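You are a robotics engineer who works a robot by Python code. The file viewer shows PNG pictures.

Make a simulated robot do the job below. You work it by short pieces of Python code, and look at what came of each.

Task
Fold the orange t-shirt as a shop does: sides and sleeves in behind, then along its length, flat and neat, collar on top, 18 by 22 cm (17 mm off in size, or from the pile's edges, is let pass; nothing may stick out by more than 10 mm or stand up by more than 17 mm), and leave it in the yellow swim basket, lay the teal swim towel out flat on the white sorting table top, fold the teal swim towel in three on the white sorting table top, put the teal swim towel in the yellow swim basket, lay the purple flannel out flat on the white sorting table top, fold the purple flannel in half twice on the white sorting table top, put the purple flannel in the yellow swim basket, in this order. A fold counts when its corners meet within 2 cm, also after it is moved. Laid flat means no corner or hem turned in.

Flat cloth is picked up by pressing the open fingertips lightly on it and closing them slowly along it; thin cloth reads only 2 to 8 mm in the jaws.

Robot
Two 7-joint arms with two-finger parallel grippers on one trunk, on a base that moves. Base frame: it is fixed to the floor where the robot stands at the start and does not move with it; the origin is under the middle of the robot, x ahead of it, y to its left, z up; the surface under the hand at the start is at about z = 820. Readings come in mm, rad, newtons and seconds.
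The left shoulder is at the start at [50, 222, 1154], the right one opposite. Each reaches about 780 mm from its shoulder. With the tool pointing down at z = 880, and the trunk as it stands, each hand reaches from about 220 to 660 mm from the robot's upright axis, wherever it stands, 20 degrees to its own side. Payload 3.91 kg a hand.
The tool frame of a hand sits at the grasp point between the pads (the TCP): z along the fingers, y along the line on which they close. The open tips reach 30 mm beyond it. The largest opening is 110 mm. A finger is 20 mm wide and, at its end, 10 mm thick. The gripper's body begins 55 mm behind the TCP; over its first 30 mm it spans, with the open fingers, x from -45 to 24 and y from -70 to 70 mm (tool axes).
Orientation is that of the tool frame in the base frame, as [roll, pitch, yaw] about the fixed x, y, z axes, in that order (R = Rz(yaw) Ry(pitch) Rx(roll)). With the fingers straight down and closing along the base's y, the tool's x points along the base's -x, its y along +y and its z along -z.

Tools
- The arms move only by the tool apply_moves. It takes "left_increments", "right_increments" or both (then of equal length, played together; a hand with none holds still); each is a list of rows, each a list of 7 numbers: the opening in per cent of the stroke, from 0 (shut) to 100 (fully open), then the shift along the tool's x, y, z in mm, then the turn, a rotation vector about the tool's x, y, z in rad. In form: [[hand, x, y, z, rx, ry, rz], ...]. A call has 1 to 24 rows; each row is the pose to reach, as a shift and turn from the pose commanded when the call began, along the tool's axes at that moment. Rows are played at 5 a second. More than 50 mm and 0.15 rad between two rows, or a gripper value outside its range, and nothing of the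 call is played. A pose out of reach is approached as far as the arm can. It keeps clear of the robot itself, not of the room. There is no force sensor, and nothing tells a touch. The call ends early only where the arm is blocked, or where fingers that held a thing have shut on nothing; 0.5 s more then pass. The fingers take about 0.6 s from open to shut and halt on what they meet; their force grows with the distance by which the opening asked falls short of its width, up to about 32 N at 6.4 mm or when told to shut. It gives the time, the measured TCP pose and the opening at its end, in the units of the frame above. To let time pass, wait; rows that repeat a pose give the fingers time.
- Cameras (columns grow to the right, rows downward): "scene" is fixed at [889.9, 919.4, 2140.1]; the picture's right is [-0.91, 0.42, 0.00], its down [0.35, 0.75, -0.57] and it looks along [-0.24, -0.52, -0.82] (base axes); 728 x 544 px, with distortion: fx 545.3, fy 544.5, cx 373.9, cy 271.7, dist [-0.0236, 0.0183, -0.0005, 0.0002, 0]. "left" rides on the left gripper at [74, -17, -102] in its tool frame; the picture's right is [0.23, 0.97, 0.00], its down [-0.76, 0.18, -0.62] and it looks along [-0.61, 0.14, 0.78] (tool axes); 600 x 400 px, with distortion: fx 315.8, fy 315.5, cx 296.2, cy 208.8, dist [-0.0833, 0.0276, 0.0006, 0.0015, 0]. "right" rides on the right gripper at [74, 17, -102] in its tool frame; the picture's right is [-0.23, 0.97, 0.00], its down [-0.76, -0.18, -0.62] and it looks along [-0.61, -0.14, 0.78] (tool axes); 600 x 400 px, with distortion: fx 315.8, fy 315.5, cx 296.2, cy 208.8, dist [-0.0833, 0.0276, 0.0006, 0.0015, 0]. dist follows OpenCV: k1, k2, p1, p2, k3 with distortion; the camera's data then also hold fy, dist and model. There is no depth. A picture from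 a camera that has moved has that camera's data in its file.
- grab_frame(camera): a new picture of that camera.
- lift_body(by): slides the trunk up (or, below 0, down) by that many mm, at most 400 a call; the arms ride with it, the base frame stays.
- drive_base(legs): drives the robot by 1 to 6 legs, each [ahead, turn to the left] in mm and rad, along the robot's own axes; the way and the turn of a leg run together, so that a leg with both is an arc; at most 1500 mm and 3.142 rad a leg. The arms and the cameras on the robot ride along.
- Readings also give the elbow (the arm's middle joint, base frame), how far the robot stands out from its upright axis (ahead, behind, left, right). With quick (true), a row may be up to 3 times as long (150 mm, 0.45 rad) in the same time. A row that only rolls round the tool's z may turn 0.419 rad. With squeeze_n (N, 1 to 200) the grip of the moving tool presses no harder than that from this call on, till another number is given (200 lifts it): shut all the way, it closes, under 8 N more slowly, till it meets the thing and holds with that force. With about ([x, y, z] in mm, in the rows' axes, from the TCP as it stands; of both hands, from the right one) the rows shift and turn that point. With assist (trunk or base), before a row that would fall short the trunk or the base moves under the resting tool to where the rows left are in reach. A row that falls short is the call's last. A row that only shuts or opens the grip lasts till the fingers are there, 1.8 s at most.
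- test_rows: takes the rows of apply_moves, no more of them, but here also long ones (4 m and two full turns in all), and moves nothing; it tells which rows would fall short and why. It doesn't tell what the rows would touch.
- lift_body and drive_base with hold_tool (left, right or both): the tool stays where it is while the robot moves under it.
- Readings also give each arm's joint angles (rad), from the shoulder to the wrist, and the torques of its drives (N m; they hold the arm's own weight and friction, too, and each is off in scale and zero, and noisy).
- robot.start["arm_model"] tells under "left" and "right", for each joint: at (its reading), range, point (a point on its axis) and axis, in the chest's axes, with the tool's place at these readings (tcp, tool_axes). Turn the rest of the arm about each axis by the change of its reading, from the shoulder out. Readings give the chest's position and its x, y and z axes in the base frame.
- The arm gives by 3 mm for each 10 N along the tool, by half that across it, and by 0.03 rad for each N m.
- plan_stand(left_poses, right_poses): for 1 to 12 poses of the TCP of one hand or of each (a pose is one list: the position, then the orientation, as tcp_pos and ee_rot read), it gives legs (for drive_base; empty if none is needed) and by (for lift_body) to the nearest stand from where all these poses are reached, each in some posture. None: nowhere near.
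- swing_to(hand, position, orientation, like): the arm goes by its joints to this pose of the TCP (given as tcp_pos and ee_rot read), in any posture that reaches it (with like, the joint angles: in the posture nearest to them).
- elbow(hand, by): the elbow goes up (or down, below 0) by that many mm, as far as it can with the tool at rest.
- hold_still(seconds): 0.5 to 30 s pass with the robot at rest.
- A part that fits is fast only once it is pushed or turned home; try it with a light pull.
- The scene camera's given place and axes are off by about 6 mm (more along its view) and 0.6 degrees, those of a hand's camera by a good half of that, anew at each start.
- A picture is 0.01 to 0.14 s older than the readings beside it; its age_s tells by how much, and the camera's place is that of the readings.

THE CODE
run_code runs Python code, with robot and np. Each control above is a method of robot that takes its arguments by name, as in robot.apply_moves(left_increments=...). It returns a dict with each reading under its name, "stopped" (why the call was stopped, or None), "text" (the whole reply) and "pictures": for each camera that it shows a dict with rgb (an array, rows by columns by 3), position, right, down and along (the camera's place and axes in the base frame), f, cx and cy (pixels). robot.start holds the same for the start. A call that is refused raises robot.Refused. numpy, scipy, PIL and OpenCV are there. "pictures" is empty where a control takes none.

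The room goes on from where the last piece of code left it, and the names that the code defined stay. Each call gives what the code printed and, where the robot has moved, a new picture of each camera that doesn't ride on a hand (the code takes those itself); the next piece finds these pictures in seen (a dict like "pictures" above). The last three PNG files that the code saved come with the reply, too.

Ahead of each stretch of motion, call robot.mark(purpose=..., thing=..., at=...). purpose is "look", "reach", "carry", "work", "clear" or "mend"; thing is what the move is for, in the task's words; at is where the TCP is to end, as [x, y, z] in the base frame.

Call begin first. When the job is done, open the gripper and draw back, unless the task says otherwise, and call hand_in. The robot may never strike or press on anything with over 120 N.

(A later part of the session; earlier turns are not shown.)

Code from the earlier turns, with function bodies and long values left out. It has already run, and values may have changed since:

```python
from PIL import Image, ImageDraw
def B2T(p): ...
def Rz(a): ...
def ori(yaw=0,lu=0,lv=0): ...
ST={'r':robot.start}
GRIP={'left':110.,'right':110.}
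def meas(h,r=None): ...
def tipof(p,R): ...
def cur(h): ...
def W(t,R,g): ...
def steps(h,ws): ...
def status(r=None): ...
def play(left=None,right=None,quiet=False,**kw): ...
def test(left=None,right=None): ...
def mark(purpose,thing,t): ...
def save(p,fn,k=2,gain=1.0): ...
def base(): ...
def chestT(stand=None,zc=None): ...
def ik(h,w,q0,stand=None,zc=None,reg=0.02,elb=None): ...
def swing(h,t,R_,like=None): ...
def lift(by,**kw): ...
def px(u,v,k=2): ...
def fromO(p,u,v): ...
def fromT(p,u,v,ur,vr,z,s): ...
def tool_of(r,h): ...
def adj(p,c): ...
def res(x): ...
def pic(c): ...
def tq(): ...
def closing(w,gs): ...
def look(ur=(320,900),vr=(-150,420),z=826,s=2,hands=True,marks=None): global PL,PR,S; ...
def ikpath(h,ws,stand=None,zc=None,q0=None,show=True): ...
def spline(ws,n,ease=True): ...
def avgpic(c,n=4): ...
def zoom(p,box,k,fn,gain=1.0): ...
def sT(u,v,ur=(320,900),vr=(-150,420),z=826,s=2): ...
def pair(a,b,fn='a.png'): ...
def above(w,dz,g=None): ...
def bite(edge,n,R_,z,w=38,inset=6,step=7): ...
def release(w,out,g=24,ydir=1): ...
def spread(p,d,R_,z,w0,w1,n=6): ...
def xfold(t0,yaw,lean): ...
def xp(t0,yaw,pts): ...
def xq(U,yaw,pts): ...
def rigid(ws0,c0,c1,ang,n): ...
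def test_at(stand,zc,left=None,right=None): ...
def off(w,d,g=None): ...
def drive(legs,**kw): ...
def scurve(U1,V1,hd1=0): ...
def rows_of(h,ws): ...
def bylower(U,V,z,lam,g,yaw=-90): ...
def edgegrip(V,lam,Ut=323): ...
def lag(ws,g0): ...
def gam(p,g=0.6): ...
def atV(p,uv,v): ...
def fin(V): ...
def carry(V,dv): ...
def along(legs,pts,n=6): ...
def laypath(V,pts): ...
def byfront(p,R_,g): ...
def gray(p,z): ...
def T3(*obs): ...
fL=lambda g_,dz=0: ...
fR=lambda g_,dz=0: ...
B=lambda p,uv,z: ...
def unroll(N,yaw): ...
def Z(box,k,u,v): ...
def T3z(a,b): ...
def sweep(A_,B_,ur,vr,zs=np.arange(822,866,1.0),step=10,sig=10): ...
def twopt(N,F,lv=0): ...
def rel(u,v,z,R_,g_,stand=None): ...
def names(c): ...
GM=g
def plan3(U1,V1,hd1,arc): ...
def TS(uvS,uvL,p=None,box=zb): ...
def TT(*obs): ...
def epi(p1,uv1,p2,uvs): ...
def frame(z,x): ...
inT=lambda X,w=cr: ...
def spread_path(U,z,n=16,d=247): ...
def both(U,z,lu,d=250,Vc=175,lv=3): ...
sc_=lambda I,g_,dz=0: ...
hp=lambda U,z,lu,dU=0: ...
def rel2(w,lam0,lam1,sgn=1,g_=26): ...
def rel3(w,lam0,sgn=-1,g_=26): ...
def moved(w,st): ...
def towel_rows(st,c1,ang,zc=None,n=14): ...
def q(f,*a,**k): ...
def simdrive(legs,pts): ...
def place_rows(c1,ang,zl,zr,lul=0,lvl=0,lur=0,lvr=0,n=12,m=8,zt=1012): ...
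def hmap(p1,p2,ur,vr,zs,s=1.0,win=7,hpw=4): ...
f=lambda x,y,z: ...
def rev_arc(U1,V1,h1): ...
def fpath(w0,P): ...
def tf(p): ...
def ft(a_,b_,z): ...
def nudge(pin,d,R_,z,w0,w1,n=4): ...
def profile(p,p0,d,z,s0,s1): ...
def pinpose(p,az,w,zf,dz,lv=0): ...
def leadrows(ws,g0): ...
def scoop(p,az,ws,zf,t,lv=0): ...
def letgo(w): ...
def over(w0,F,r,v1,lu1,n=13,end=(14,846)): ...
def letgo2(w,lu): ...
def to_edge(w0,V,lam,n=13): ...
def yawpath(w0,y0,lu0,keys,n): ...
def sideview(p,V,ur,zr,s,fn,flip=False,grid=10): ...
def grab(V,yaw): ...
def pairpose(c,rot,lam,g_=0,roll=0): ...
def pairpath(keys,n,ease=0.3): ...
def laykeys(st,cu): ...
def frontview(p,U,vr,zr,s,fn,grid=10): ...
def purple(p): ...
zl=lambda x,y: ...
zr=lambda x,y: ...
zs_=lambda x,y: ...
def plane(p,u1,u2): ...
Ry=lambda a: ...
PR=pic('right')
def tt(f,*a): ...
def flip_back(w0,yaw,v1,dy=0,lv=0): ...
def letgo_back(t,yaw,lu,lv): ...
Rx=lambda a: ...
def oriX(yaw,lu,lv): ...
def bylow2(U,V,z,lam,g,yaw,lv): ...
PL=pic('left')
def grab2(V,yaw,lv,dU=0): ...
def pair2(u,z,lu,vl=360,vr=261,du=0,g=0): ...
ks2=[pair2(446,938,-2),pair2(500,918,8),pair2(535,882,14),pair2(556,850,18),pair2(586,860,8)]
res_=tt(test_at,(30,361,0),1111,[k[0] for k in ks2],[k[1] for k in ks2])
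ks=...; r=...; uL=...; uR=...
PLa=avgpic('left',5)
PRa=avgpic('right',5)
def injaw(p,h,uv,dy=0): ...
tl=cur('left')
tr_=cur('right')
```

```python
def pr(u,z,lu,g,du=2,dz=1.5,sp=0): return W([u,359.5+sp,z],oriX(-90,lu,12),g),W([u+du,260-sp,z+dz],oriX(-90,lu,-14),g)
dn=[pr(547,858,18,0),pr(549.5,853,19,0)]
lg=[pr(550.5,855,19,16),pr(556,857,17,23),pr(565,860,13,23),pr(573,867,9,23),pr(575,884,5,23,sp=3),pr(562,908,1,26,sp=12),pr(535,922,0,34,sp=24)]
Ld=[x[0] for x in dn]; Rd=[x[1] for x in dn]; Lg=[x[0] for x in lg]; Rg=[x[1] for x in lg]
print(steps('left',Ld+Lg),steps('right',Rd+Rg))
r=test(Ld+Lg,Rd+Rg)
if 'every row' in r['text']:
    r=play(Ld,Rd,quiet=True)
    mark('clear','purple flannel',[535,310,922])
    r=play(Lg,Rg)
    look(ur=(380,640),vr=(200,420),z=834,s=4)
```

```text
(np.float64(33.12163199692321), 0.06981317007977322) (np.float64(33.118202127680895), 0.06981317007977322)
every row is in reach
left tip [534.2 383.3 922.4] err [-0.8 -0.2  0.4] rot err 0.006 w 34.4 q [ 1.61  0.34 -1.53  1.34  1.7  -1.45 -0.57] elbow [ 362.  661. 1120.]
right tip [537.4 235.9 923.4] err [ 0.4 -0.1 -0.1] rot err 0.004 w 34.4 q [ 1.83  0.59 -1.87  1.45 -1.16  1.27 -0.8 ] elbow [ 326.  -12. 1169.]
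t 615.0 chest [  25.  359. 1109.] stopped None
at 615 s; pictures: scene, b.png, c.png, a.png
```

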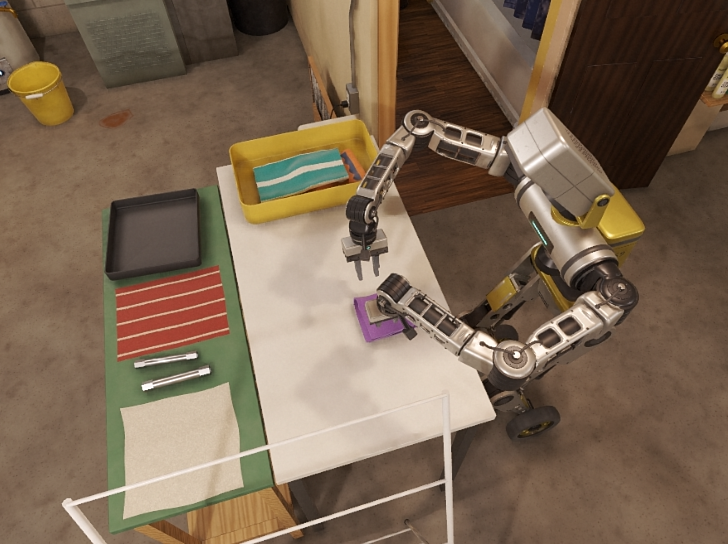

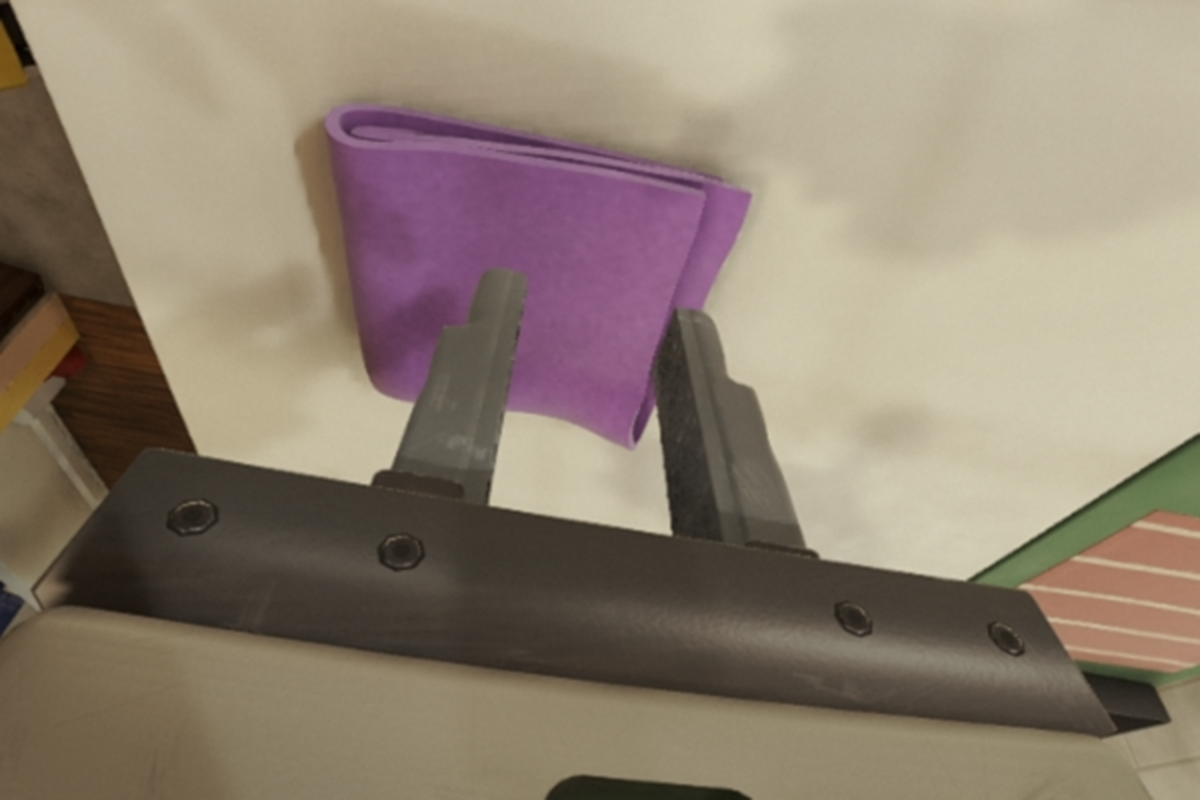

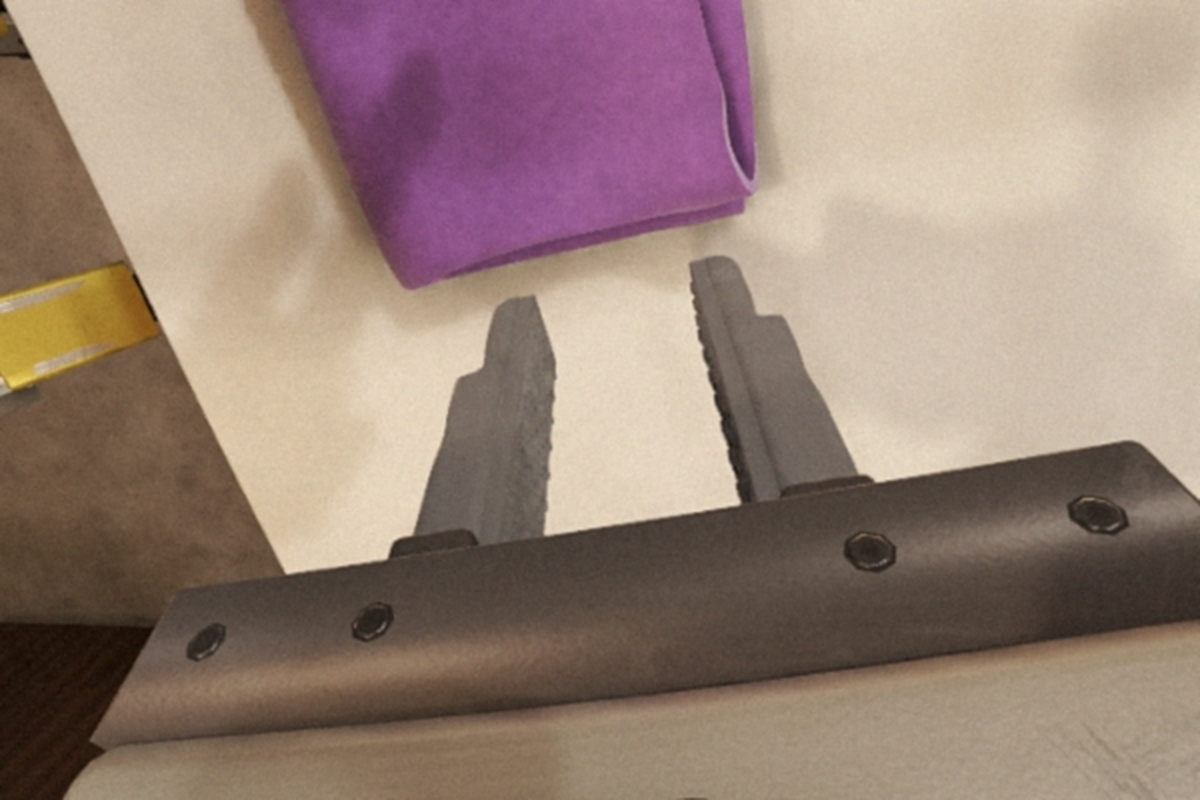

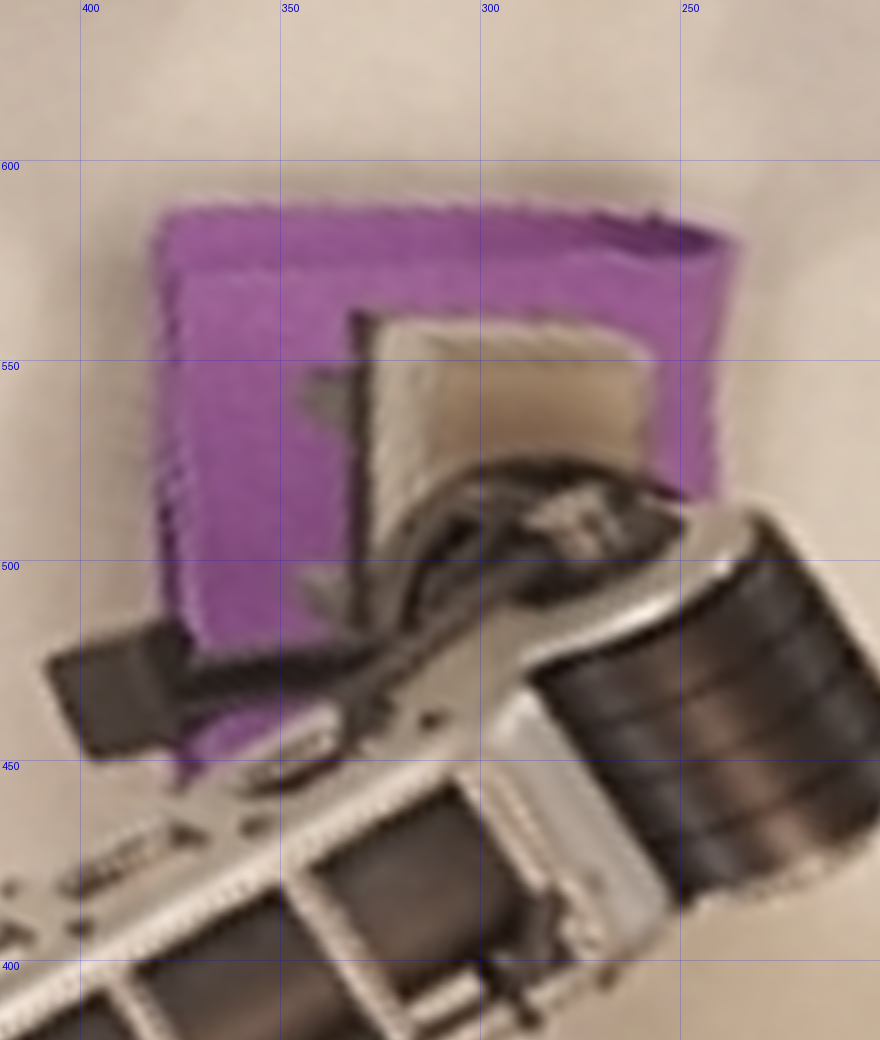

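```python
r=robot.hold_still(seconds=1.5); ST['r']=r
PLa=avgpic('left',6); PRa=avgpic('right',6); Sa=avgpic('scene',6)
zoom(GM(PLa,0.6),(290,65,390,125),12,'b.png')
zoom(GM(Sa,0.7),(350,315,400,350),22,'a.png')
sideview(GM(PLa,0.7),377,(430,600),(810,865),7,'c.png',grid=10)
```

```text
at 617 s; pictures: scene, b.png, a.png, c.png
```

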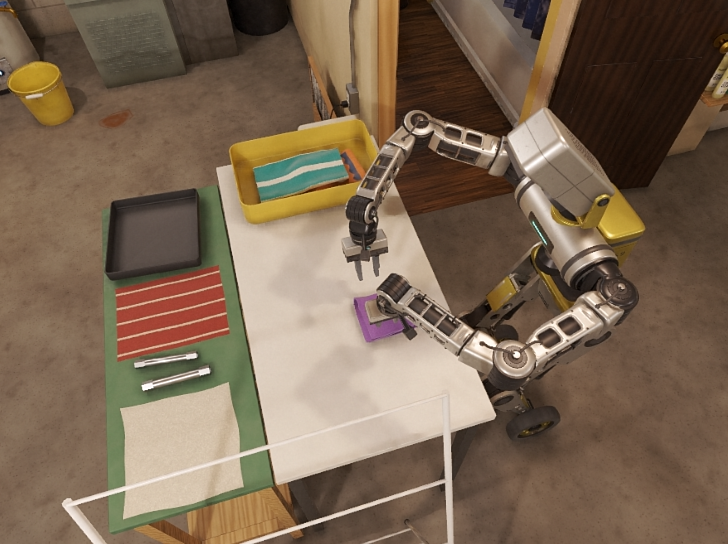

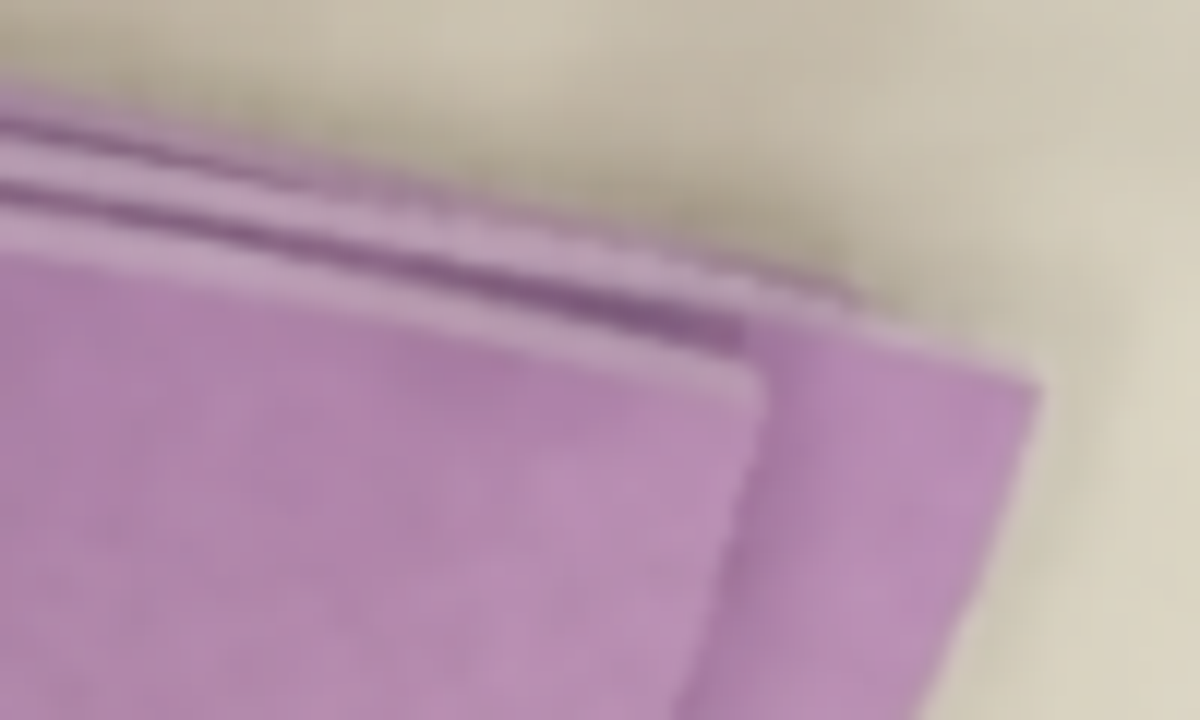

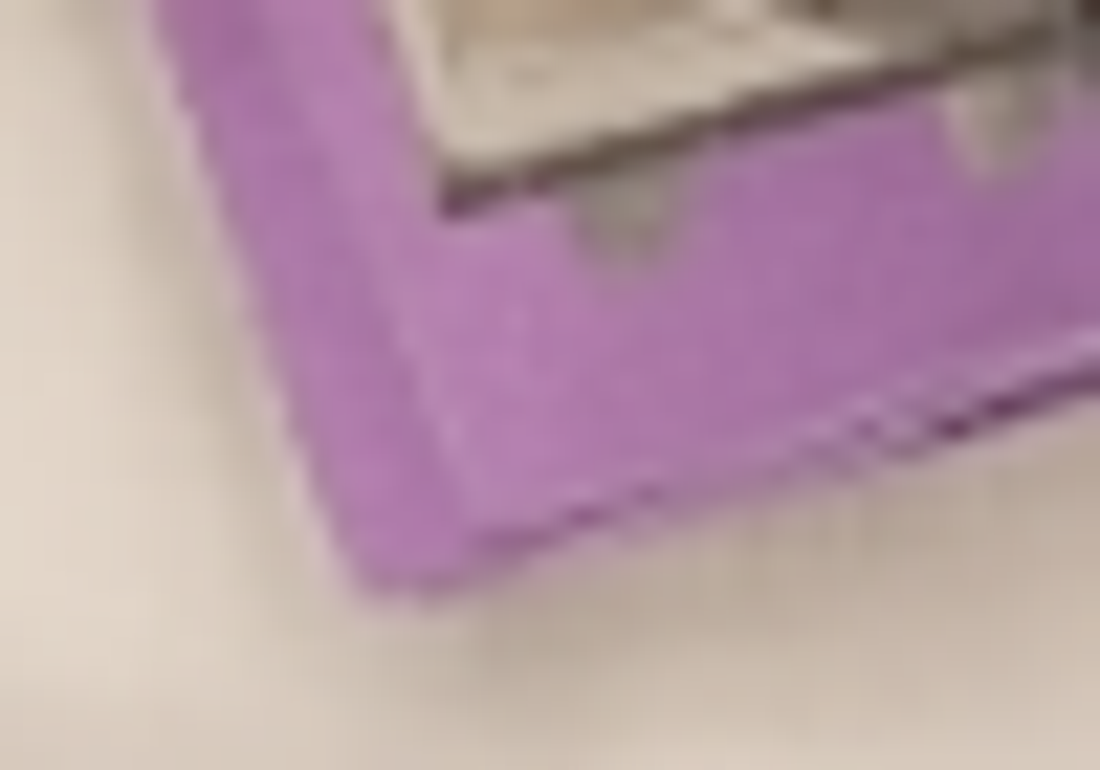

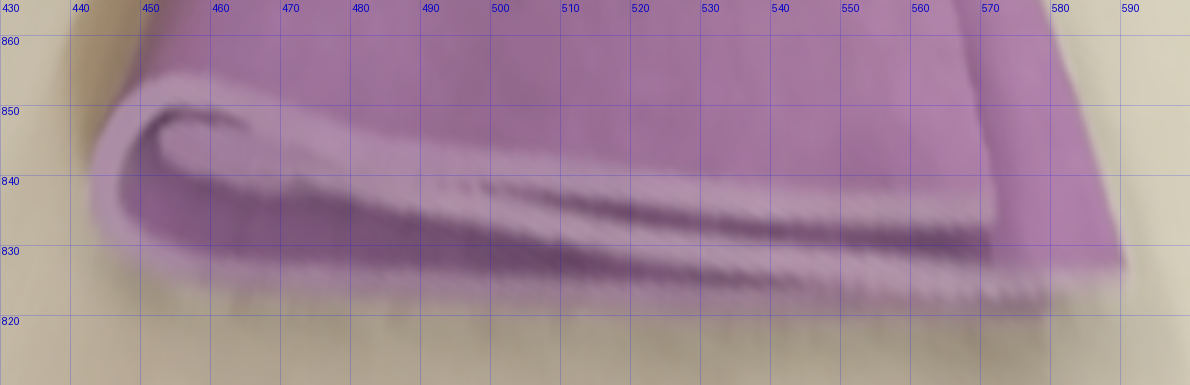

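```python
zl=lambda x,y:(2*(290+x/12),2*(65+y/12)); zs_=lambda x,y:(2*(350+x/22),2*(315+y/22))
print('inner top',T3((PLa,zl(1042,385)),(Sa,zs_(362,590))),[B(PLa,zl(1042,385),z) for z in (828,832,836)])
print('outer top',T3((PLa,zl(765,405)),(Sa,zs_(470,528))),[B(PLa,zl(765,405),z) for z in (834,838,842)])
print('bottom',B(PLa,zl(862,297),821))
print('fold side: upper',B(PRa,(752,190),840),B(PRa,(752,190),845),T3((PRa,(752,190)),(PLa,(632,448))),'lower',B(PRa,(744,210),826))
zoom(GM(PRa,0.6),(320,30,400,120),10,'c.png')
```

```text
inner top (array([587.1, 381.9, 838. ]), array([0.8, 0.8])) [array([590.6, 377.6, 828. ]), array([589.2, 379.6, 832. ]), array([587.8, 381.7, 836. ])]
outer top (array([572.2, 377.1, 837.9]), array([0.2, 0.2])) [array([573.3, 375.2, 834. ]), array([572.1, 377.4, 838. ]), array([571. , 379.5, 842. ])]
bottom [580.1 376.7 821. ]
fold side: upper [585.6 247.2 840. ] [584.8 247.9 845. ] (array([582.2, 248.6, 852.6]), array([1.4, 1.4])) lower [584.2 239.  826. ]
at 617 s; pictures: c.png
```

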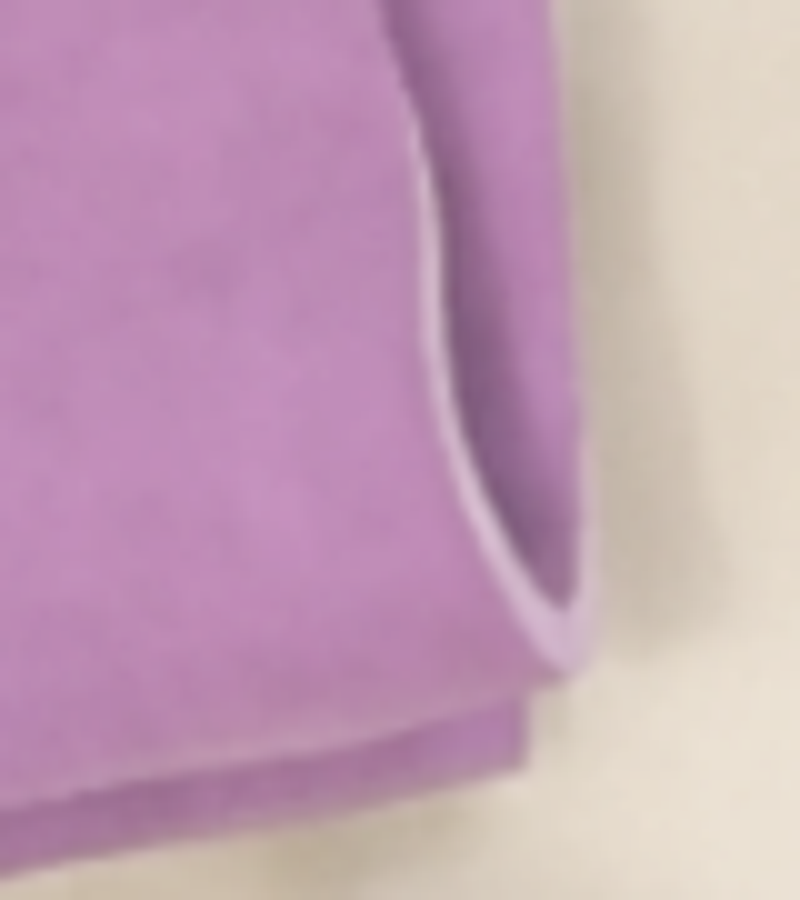

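```python
b=cur('right')
for Ub,zc,V in ((25,1110,0),(25,1110,60),(25,1200,0),(25,1200,100),(-40,1110,0),(-40,1110,100),(-100,1110,200),(-110,1110,280)):
    for yaw in (-90,):
        R_=[rel(440,-200,900,ori(-90),60,stand=(Ub,358,0)),W([372,V,835],ori(-90),60),W([360,V,900],ori(-90,-20),70),bylow2(280,V,822,46,70,yaw,0),bylow2(316,V,795,46,70,yaw,0),bylow2(331,V,826,46,12,yaw,0),W([360,V,960],oriX(yaw,-40,0),0)]
        print(Ub,zc,V,yaw,tt(test_at,(Ub,358,0),zc,None,R_)[:120])
for Ub,zc in ((25,1110),(100,1110),(150,1110)):
    for ut in (505,655):
        R_=[rel(440,-200,950,ori(-90,-20),60,stand=(Ub,358,0)),W([ut,-100,1060],ori(-90,-35),0),W([ut+90,-272,1000],ori(-90,-40),0),W([ut,-272,872],ori(-90,-38),0)]
        print(Ub,zc,ut,tt(test_at,(Ub,358,0),zc,None,R_)[:120])
```

```text
25 1110 0 -90 right hand would fall short: row 4, 5, 6, 7 (row 4: joint 4 at its end (1 is at the shoulder); short by 65.0 mm and 0.33
25 1110 60 -90 right hand would fall short: row 4, 5, 6, 7 (row 4: joint 4 at its end (1 is at the shoulder); short by 88.0 mm and 0.45
25 1200 0 -90 right hand would fall short: row 7 (row 7: joint 4 at its end (1 is at the shoulder); short by 30.0 mm and 0.017 rad; th
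25 1200 100 -90 right hand would fall short: row 4, 5, 6, 7 (row 4: joint 4 at its end (1 is at the shoulder); short by 75.0 mm and 0.38
-40 1110 0 -90 every row is in reach
-40 1110 100 -90 right hand would fall short: row 4, 5, 6, 7 (row 4: joint 4 at its end (1 is at the shoulder); short by 50.0 mm and 0.24
-100 1110 200 -90 every row is in reach
-110 1110 280 -90 every row is in reach
25 1110 505 every row is in reach
25 1110 655 right hand would fall short: row 3, 4 (row 3: the arm is stretched; short by 112.0 mm and 0.052 rad; no clear posture re
100 1110 505 every row is in reach
100 1110 655 right hand would fall short: row 3, 4 (row 3: the arm is stretched; short by 32.0 mm and 0.017 rad; another posture of t
150 1110 505 every row is in reach
150 1110 655 every row is in reach
at 617 s; pictures: scene
```

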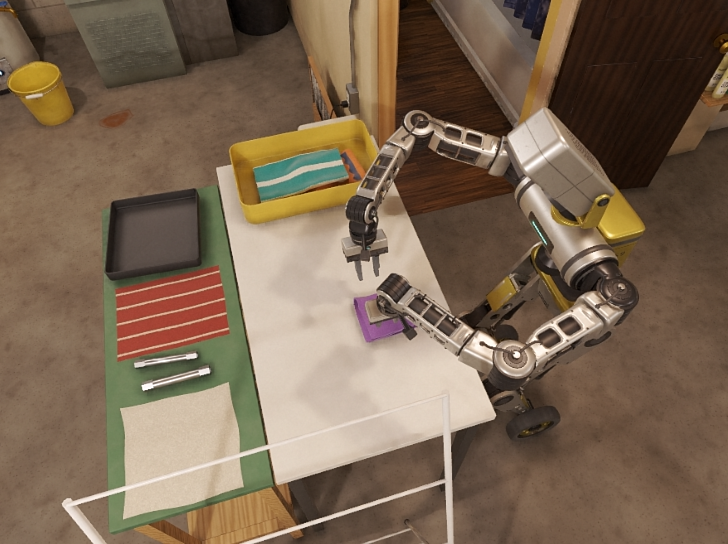

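```python
a=cur('left'); b=cur('right')
c0=np.array([530,312,832.6]); c1=c0+[-146,-6,0]
apR=spline([b,W([533,285,895],ori(-90,0,-4),48),W([530,311,858],ori(-90),52),W(c0,ori(-90),52)],8)
apL=spline([a,W([505,470,940],ori(-90,0,14),40),W([470,500,945],ori(-90,0,14),40)],8)
print(steps('left',apL),steps('right',apR))
(dr,)=rigid([apR[-1]],c0,c1,0,9)
mvL=spline([apL[-1],W([430,500,945],ori(-90,0,14),40)],9)
r=test(apL+mvL,apR+dr)
if 'every row' in r['text']:
    mark('reach','purple flannel',c0)
    r=play(apL,apR)
    ez=meas('right',r); print(tipof(*ez))
    PL=pic('left'); PR=pic('right'); save(GM(PL,0.8),'b.png'); save(GM(PR,0.8),'c.png')
```

```text
(np.float64(21.221235458864438), 0.007904621063970156) (np.float64(20.809568331302117), 0.05198334213289658)
every row is in reach
left tip [469.2 499.9 945.2] err [-0.8 -0.1  0.2] rot err 0.002 w 38.5 q [ 1.61  0.8  -1.47  1.78  1.76 -1.49 -0.58] elbow [ 296.  781. 1122.]
right tip [530.8 312.2 835.1] err [0.8 0.2 2.5] rot err 0.002 w 51.1 q [ 1.71  0.22 -1.99  1.3  -1.32  1.24 -0.56] elbow [ 368.   91. 1144.]
t 619.2 chest [  25.  359. 1111.] stopped None
[530.81452294 312.24014738 835.10003805]
at 619 s; pictures: scene, b.png, c.png
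```

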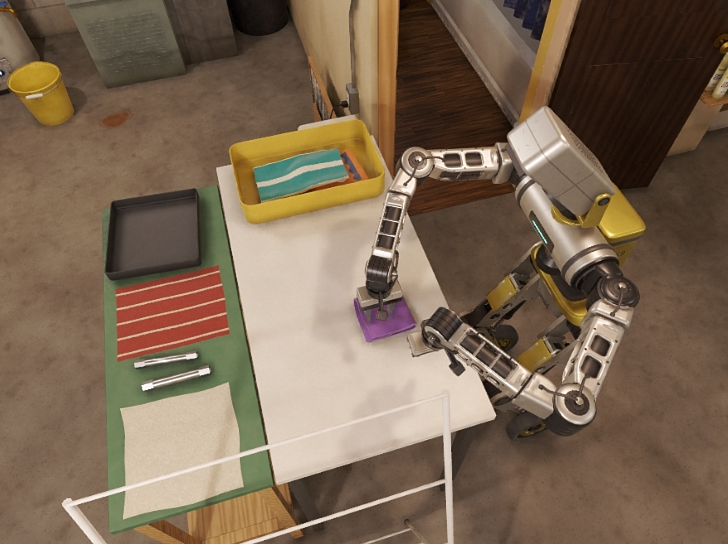

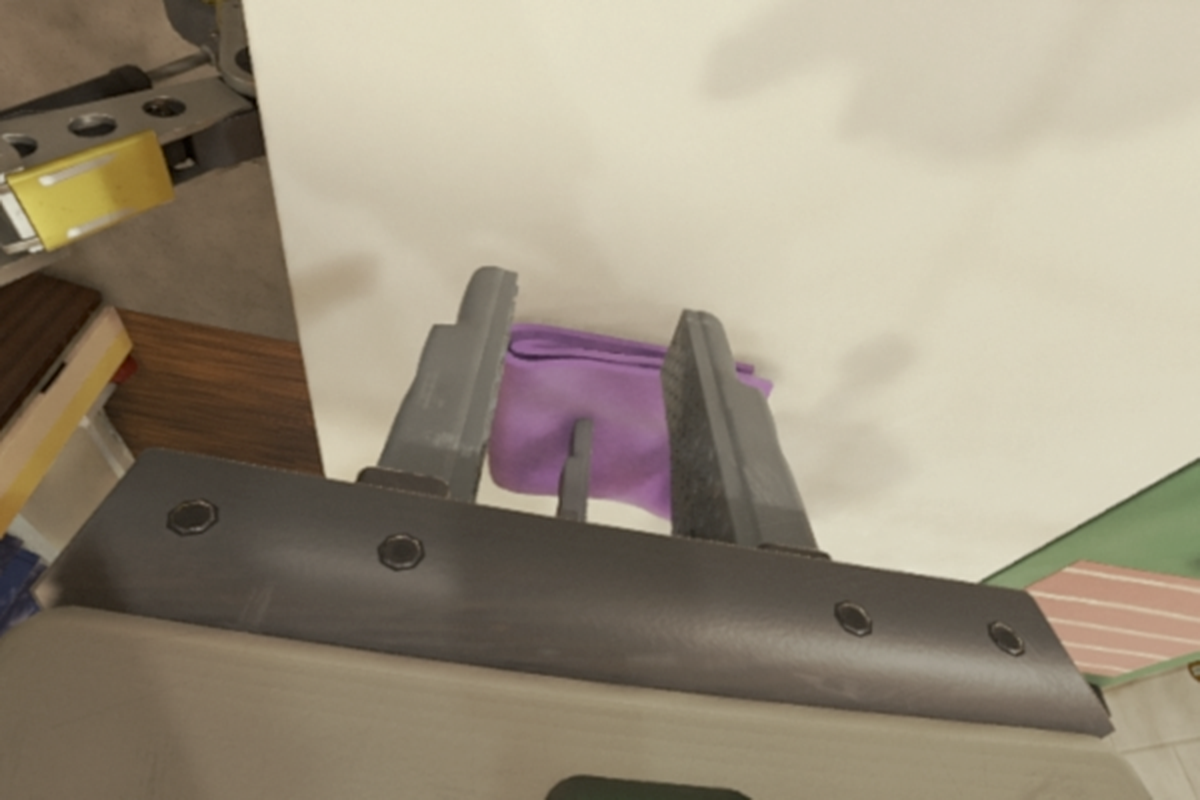

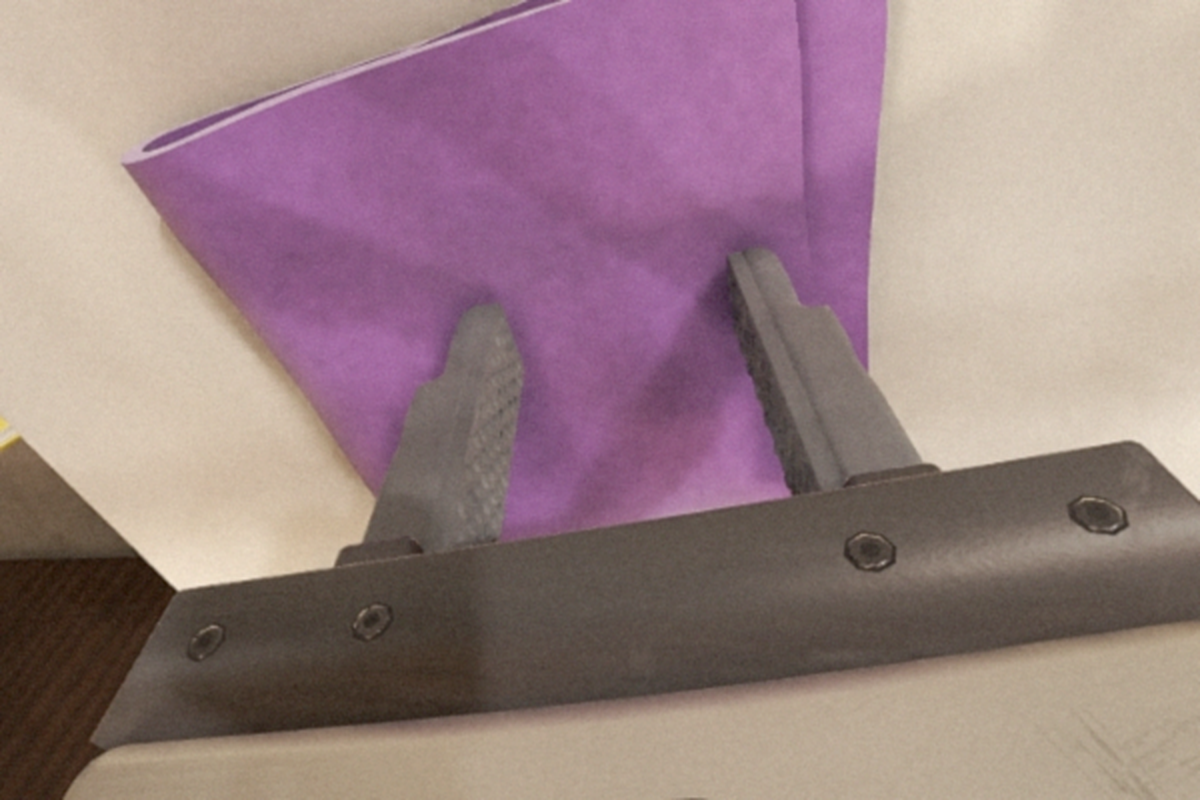

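```python
PRb=PR; PLb=PL
dr=[off(w,[0,0,0.6]) for w in dr]
mark('work','purple flannel',c1)
r=play(mvL[:4],dr[:4])
PL=pic('left'); PR=pic('right'); save(GM(PL,0.8),'b.png')
I=Image.new('RGB',(1200,800))
for i,p in enumerate((PRb,PR)): I.paste(Image.fromarray(GM(p,0.7)['rgb'].astype(np.uint8)).crop((50,0,450,130)).resize((1200,390),Image.BICUBIC),(0,400*i))
I.save('c.png')
```

```text
left tip [453.1 499.9 945.2] err [ 0.3 -0.1  0.2] rot err 0.003 w 38.5 q [ 1.61  0.83 -1.46  1.86  1.76 -1.48 -0.53] elbow [ 289.  788. 1122.]
right tip [468.9 310.2 835.1] err [1.9 0.8 1.9] rot err 0.009 w 51.1 q [ 1.78  0.3  -2.04  1.62 -1.38  1.17 -0.34] elbow [ 361.   64. 1164.]
t 620.4 chest [  25.  359. 1112.] stopped None
at 620 s; pictures: scene, b.png, c.png
```

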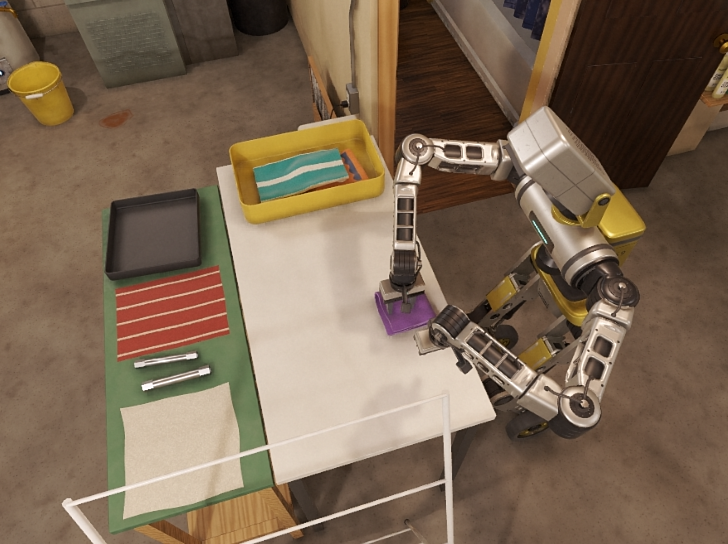

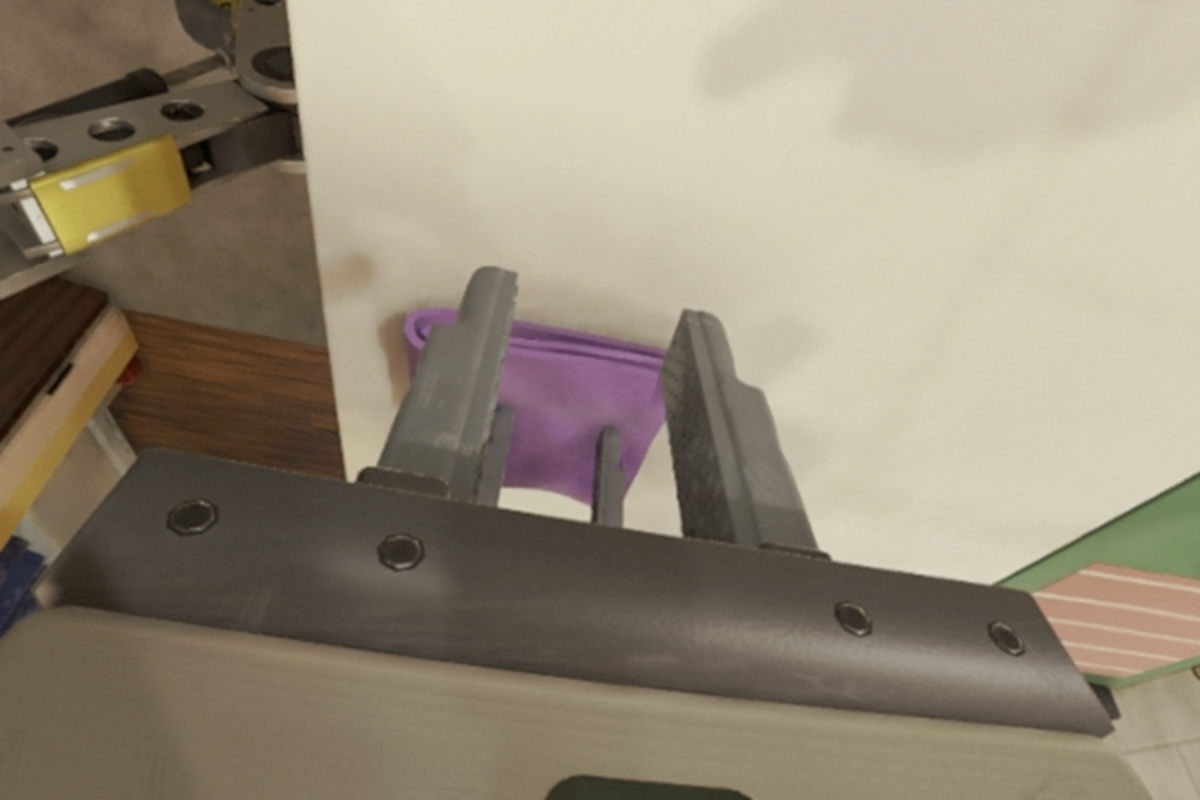

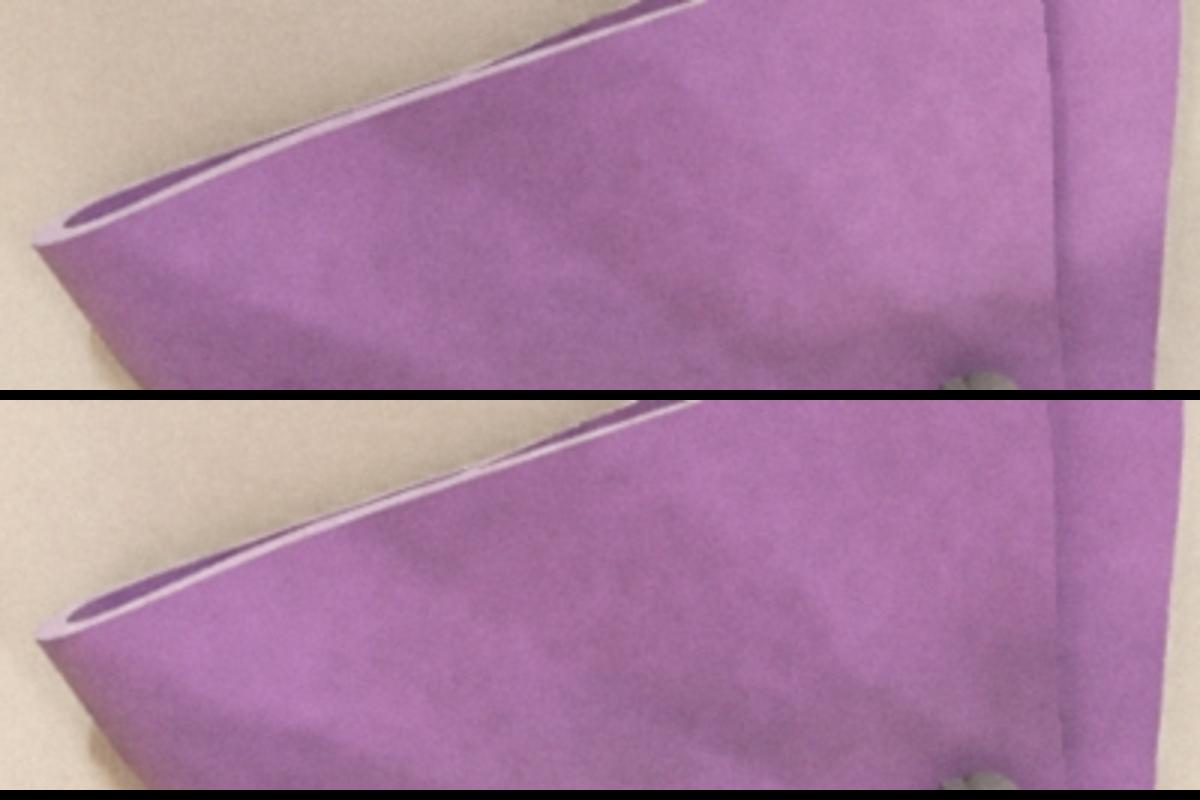

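```python
e_=off(dr[-1],[-2,0,0]); dr[-1]=e_
upR=[off(e_,[0,0,14]),W(e_[0]+[2,0,40],ori(-90,-4),58),W(e_[0]+[16,-2,62],ori(-90,-10),66),W(e_[0]+[40,-4,66],ori(-90,-16),72)]
r=test(mvL[4:],dr[4:]+upR)
if 'every row' in r['text']:
    r=play(mvL[4:],dr[4:]+upR)
    mark('reach','purple flannel',[335,305,835])
    r=drive([[-135,0]])
    b=cur('right'); pR=bylow2(272,305,826,46,76,-90,0)
    aR=spline([b,pR],6); print(steps('right',aR)); r=test(None,aR)
    if 'every row' in r['text']:
        r=play(None,aR)
        look(ur=(260,500),vr=(200,420),z=834,s=4)
```

```text
every row is in reach
left tip [430.4 500.  945.2] err [ 0.4 -0.   0.2] rot err 0.002 w 38.5 q [ 1.61  0.87 -1.45  1.96  1.76 -1.48 -0.48] elbow [ 280.  797. 1121.]
right tip [421.8 301.9 898.8] err [-0.2 -0.1 -0.4] rot err 0.003 w 72.2 q [ 2.02  0.39 -2.04  2.08 -1.63  1.15  0.09] elbow [ 333.   39. 1226.]
t 623.2 chest [  25.  359. 1112.] stopped None
base [-107.2  355.8    0. ] None
(np.float64(11.099261787679996), 0.10663079269543829)
every row is in reach
left tip [296.  499.6 945.1] err [-0.4 -0.  -0.2] rot err 0.002 w 38.5 q [ 1.61  0.87 -1.45  1.96  1.76 -1.48 -0.48] elbow [ 146.  796. 1122.]
right tip [299.1 305.9 854.1] err [0.7 0.9 0.8] rot err 0.002 w 75.5 q [ 1.88  0.18 -2.26  2.27 -2.45  1.4   0.79] elbow [ 226.   99. 1190.]
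t 627.2 chest [-109.  359. 1112.] stopped None
at 627 s; pictures: scene, b.png, c.png, a.png
```

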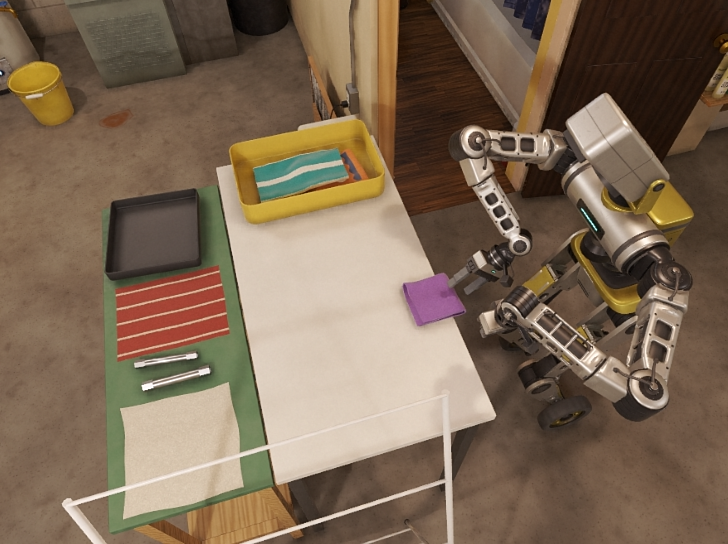

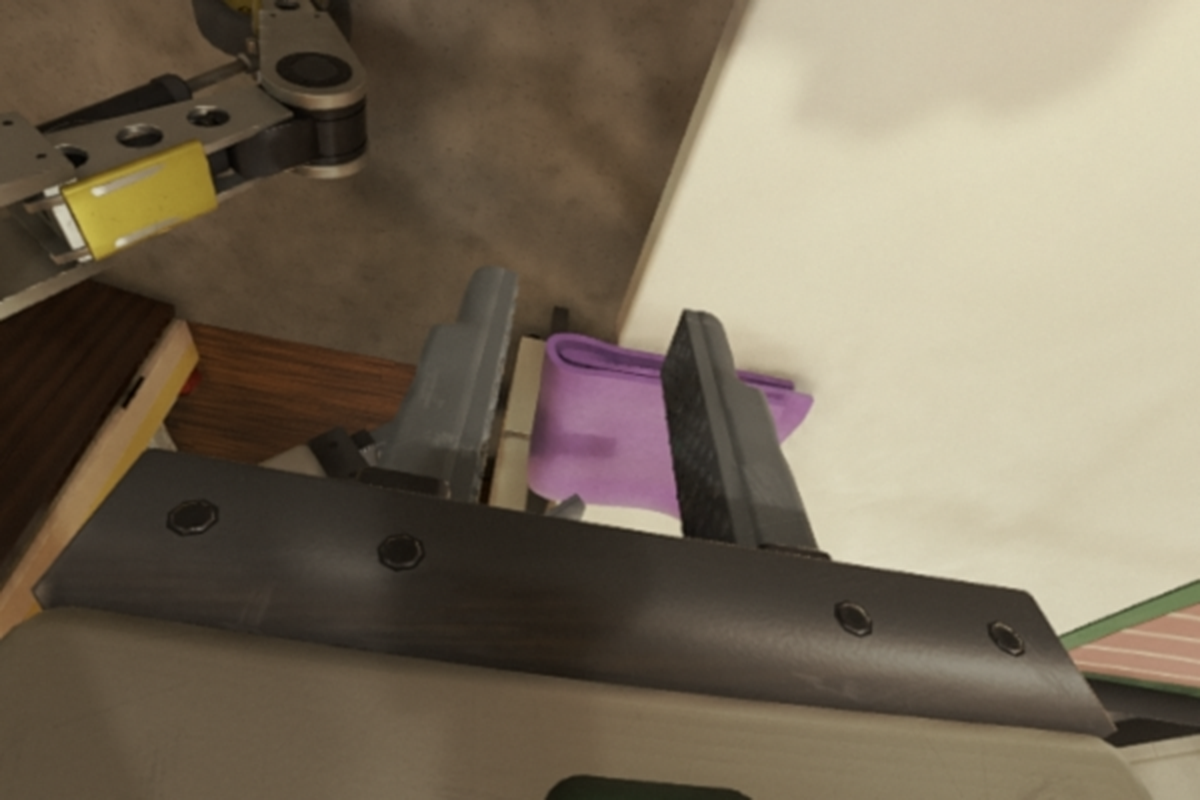

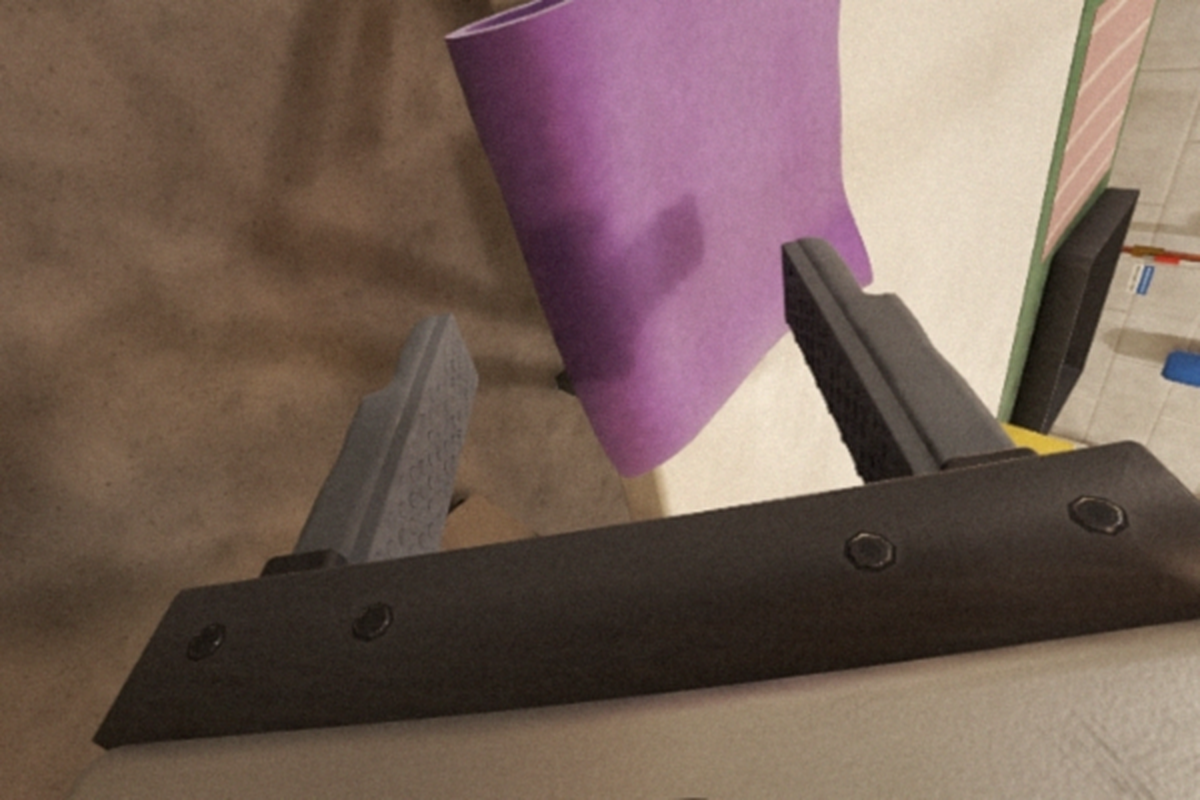

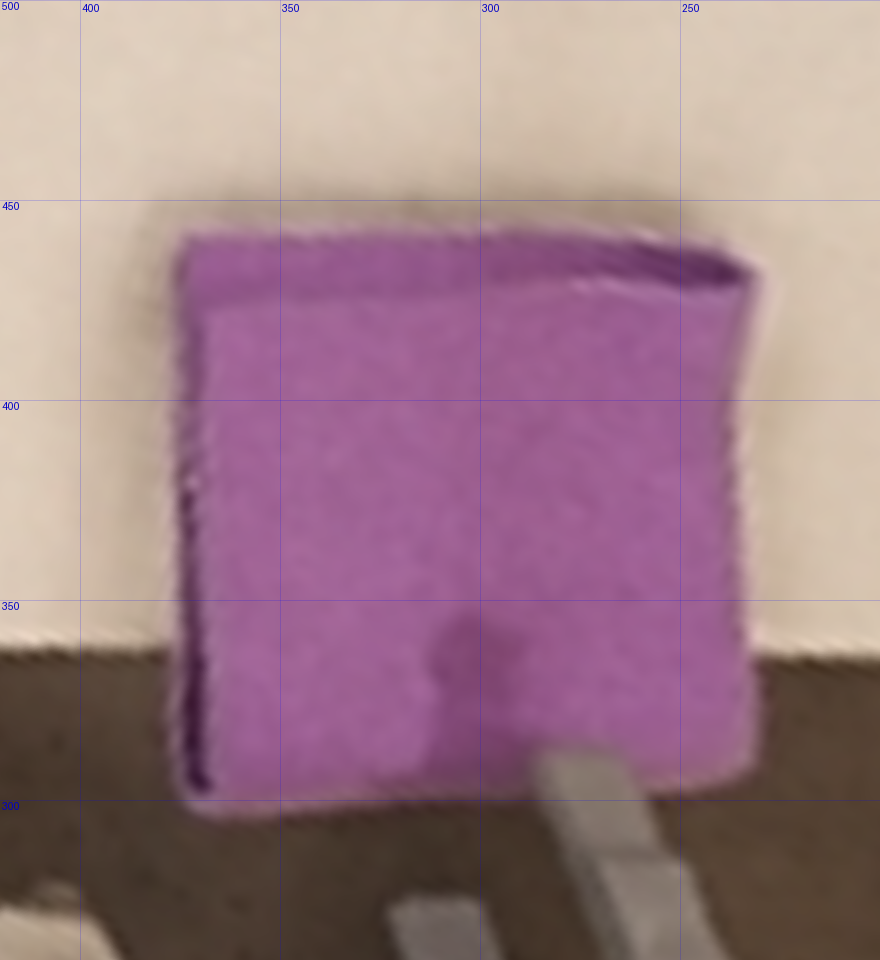

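```python
PLa=avgpic('left',6)
sideview(GM(PLa,0.6),372,(280,460),(795,870),7,'b.png',grid=10)
print(T3((PR,(446,40)),(PLa,(547,345))),T3((PR,(628,476)),(PLa,(533,490))))
```

```text
(array([294.7, 368.2, 828.2]), array([0.2, 0.2])) (array([308.1, 232. , 833. ]), array([1.1, 1.1]))
at 627 s; pictures: b.png
```

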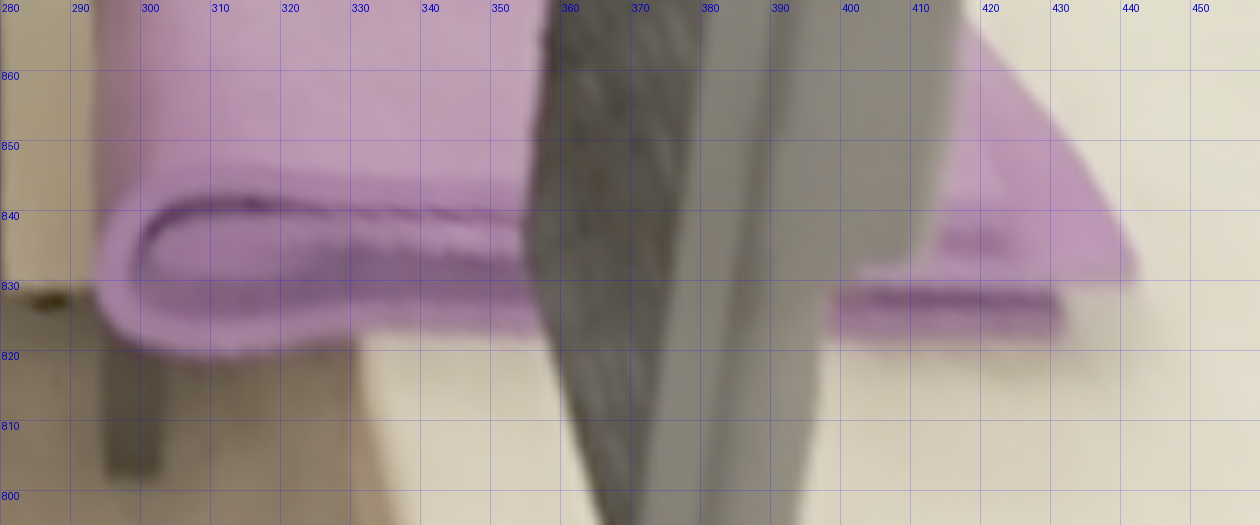

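```python
P_=[(297,810,78),(315,796,78),(323,803,68),(327.5,813,54),(329.5,820,40),(330.5,824,27),(331,826,16)]
ws=[bylow2(u,312,z,46,g,-90,0) for u,z,g in P_]
gR=leadrows(ws,77); gR[-1]=off(gR[-1],[-1,0,0.4],0); gR.append(off(gR[-1],[0,0,2],0))
print(steps('right',gR)); r=test(None,gR)
if 'every row' in r['text']:
    r=play(None,gR)
    PLa=avgpic('left',4); PR=pic('right'); save(GM(PR,0.7),'c.png')
    sideview(GM(PLa,0.6),372,(280,460),(795,890),7,'b.png',grid=10)
    S=pic('scene'); zoom(GM(S,0.8),(395,255,500,335),10,'a.png')
```

```text
(np.float64(30.703648723109694), 1.0927854900650171e-16)
every row is in reach
left tip [295.8 499.5 945.1] err [-0.5 -0.2 -0.2] rot err 0.002 w 38.5 q [ 1.61  0.87 -1.45  1.96  1.76 -1.48 -0.48] elbow [ 146.  796. 1121.]
right tip [336.  312.7 835.2] err [0.5 0.7 1.1] rot err 0.003 w 10.7 q [ 1.84  0.17 -2.29  2.12 -2.48  1.29  0.72] elbow [ 230.  100. 1177.]
t 629.6 chest [-109.  359. 1112.] stopped None
at 630 s; pictures: scene, c.png, b.png, a.png
```

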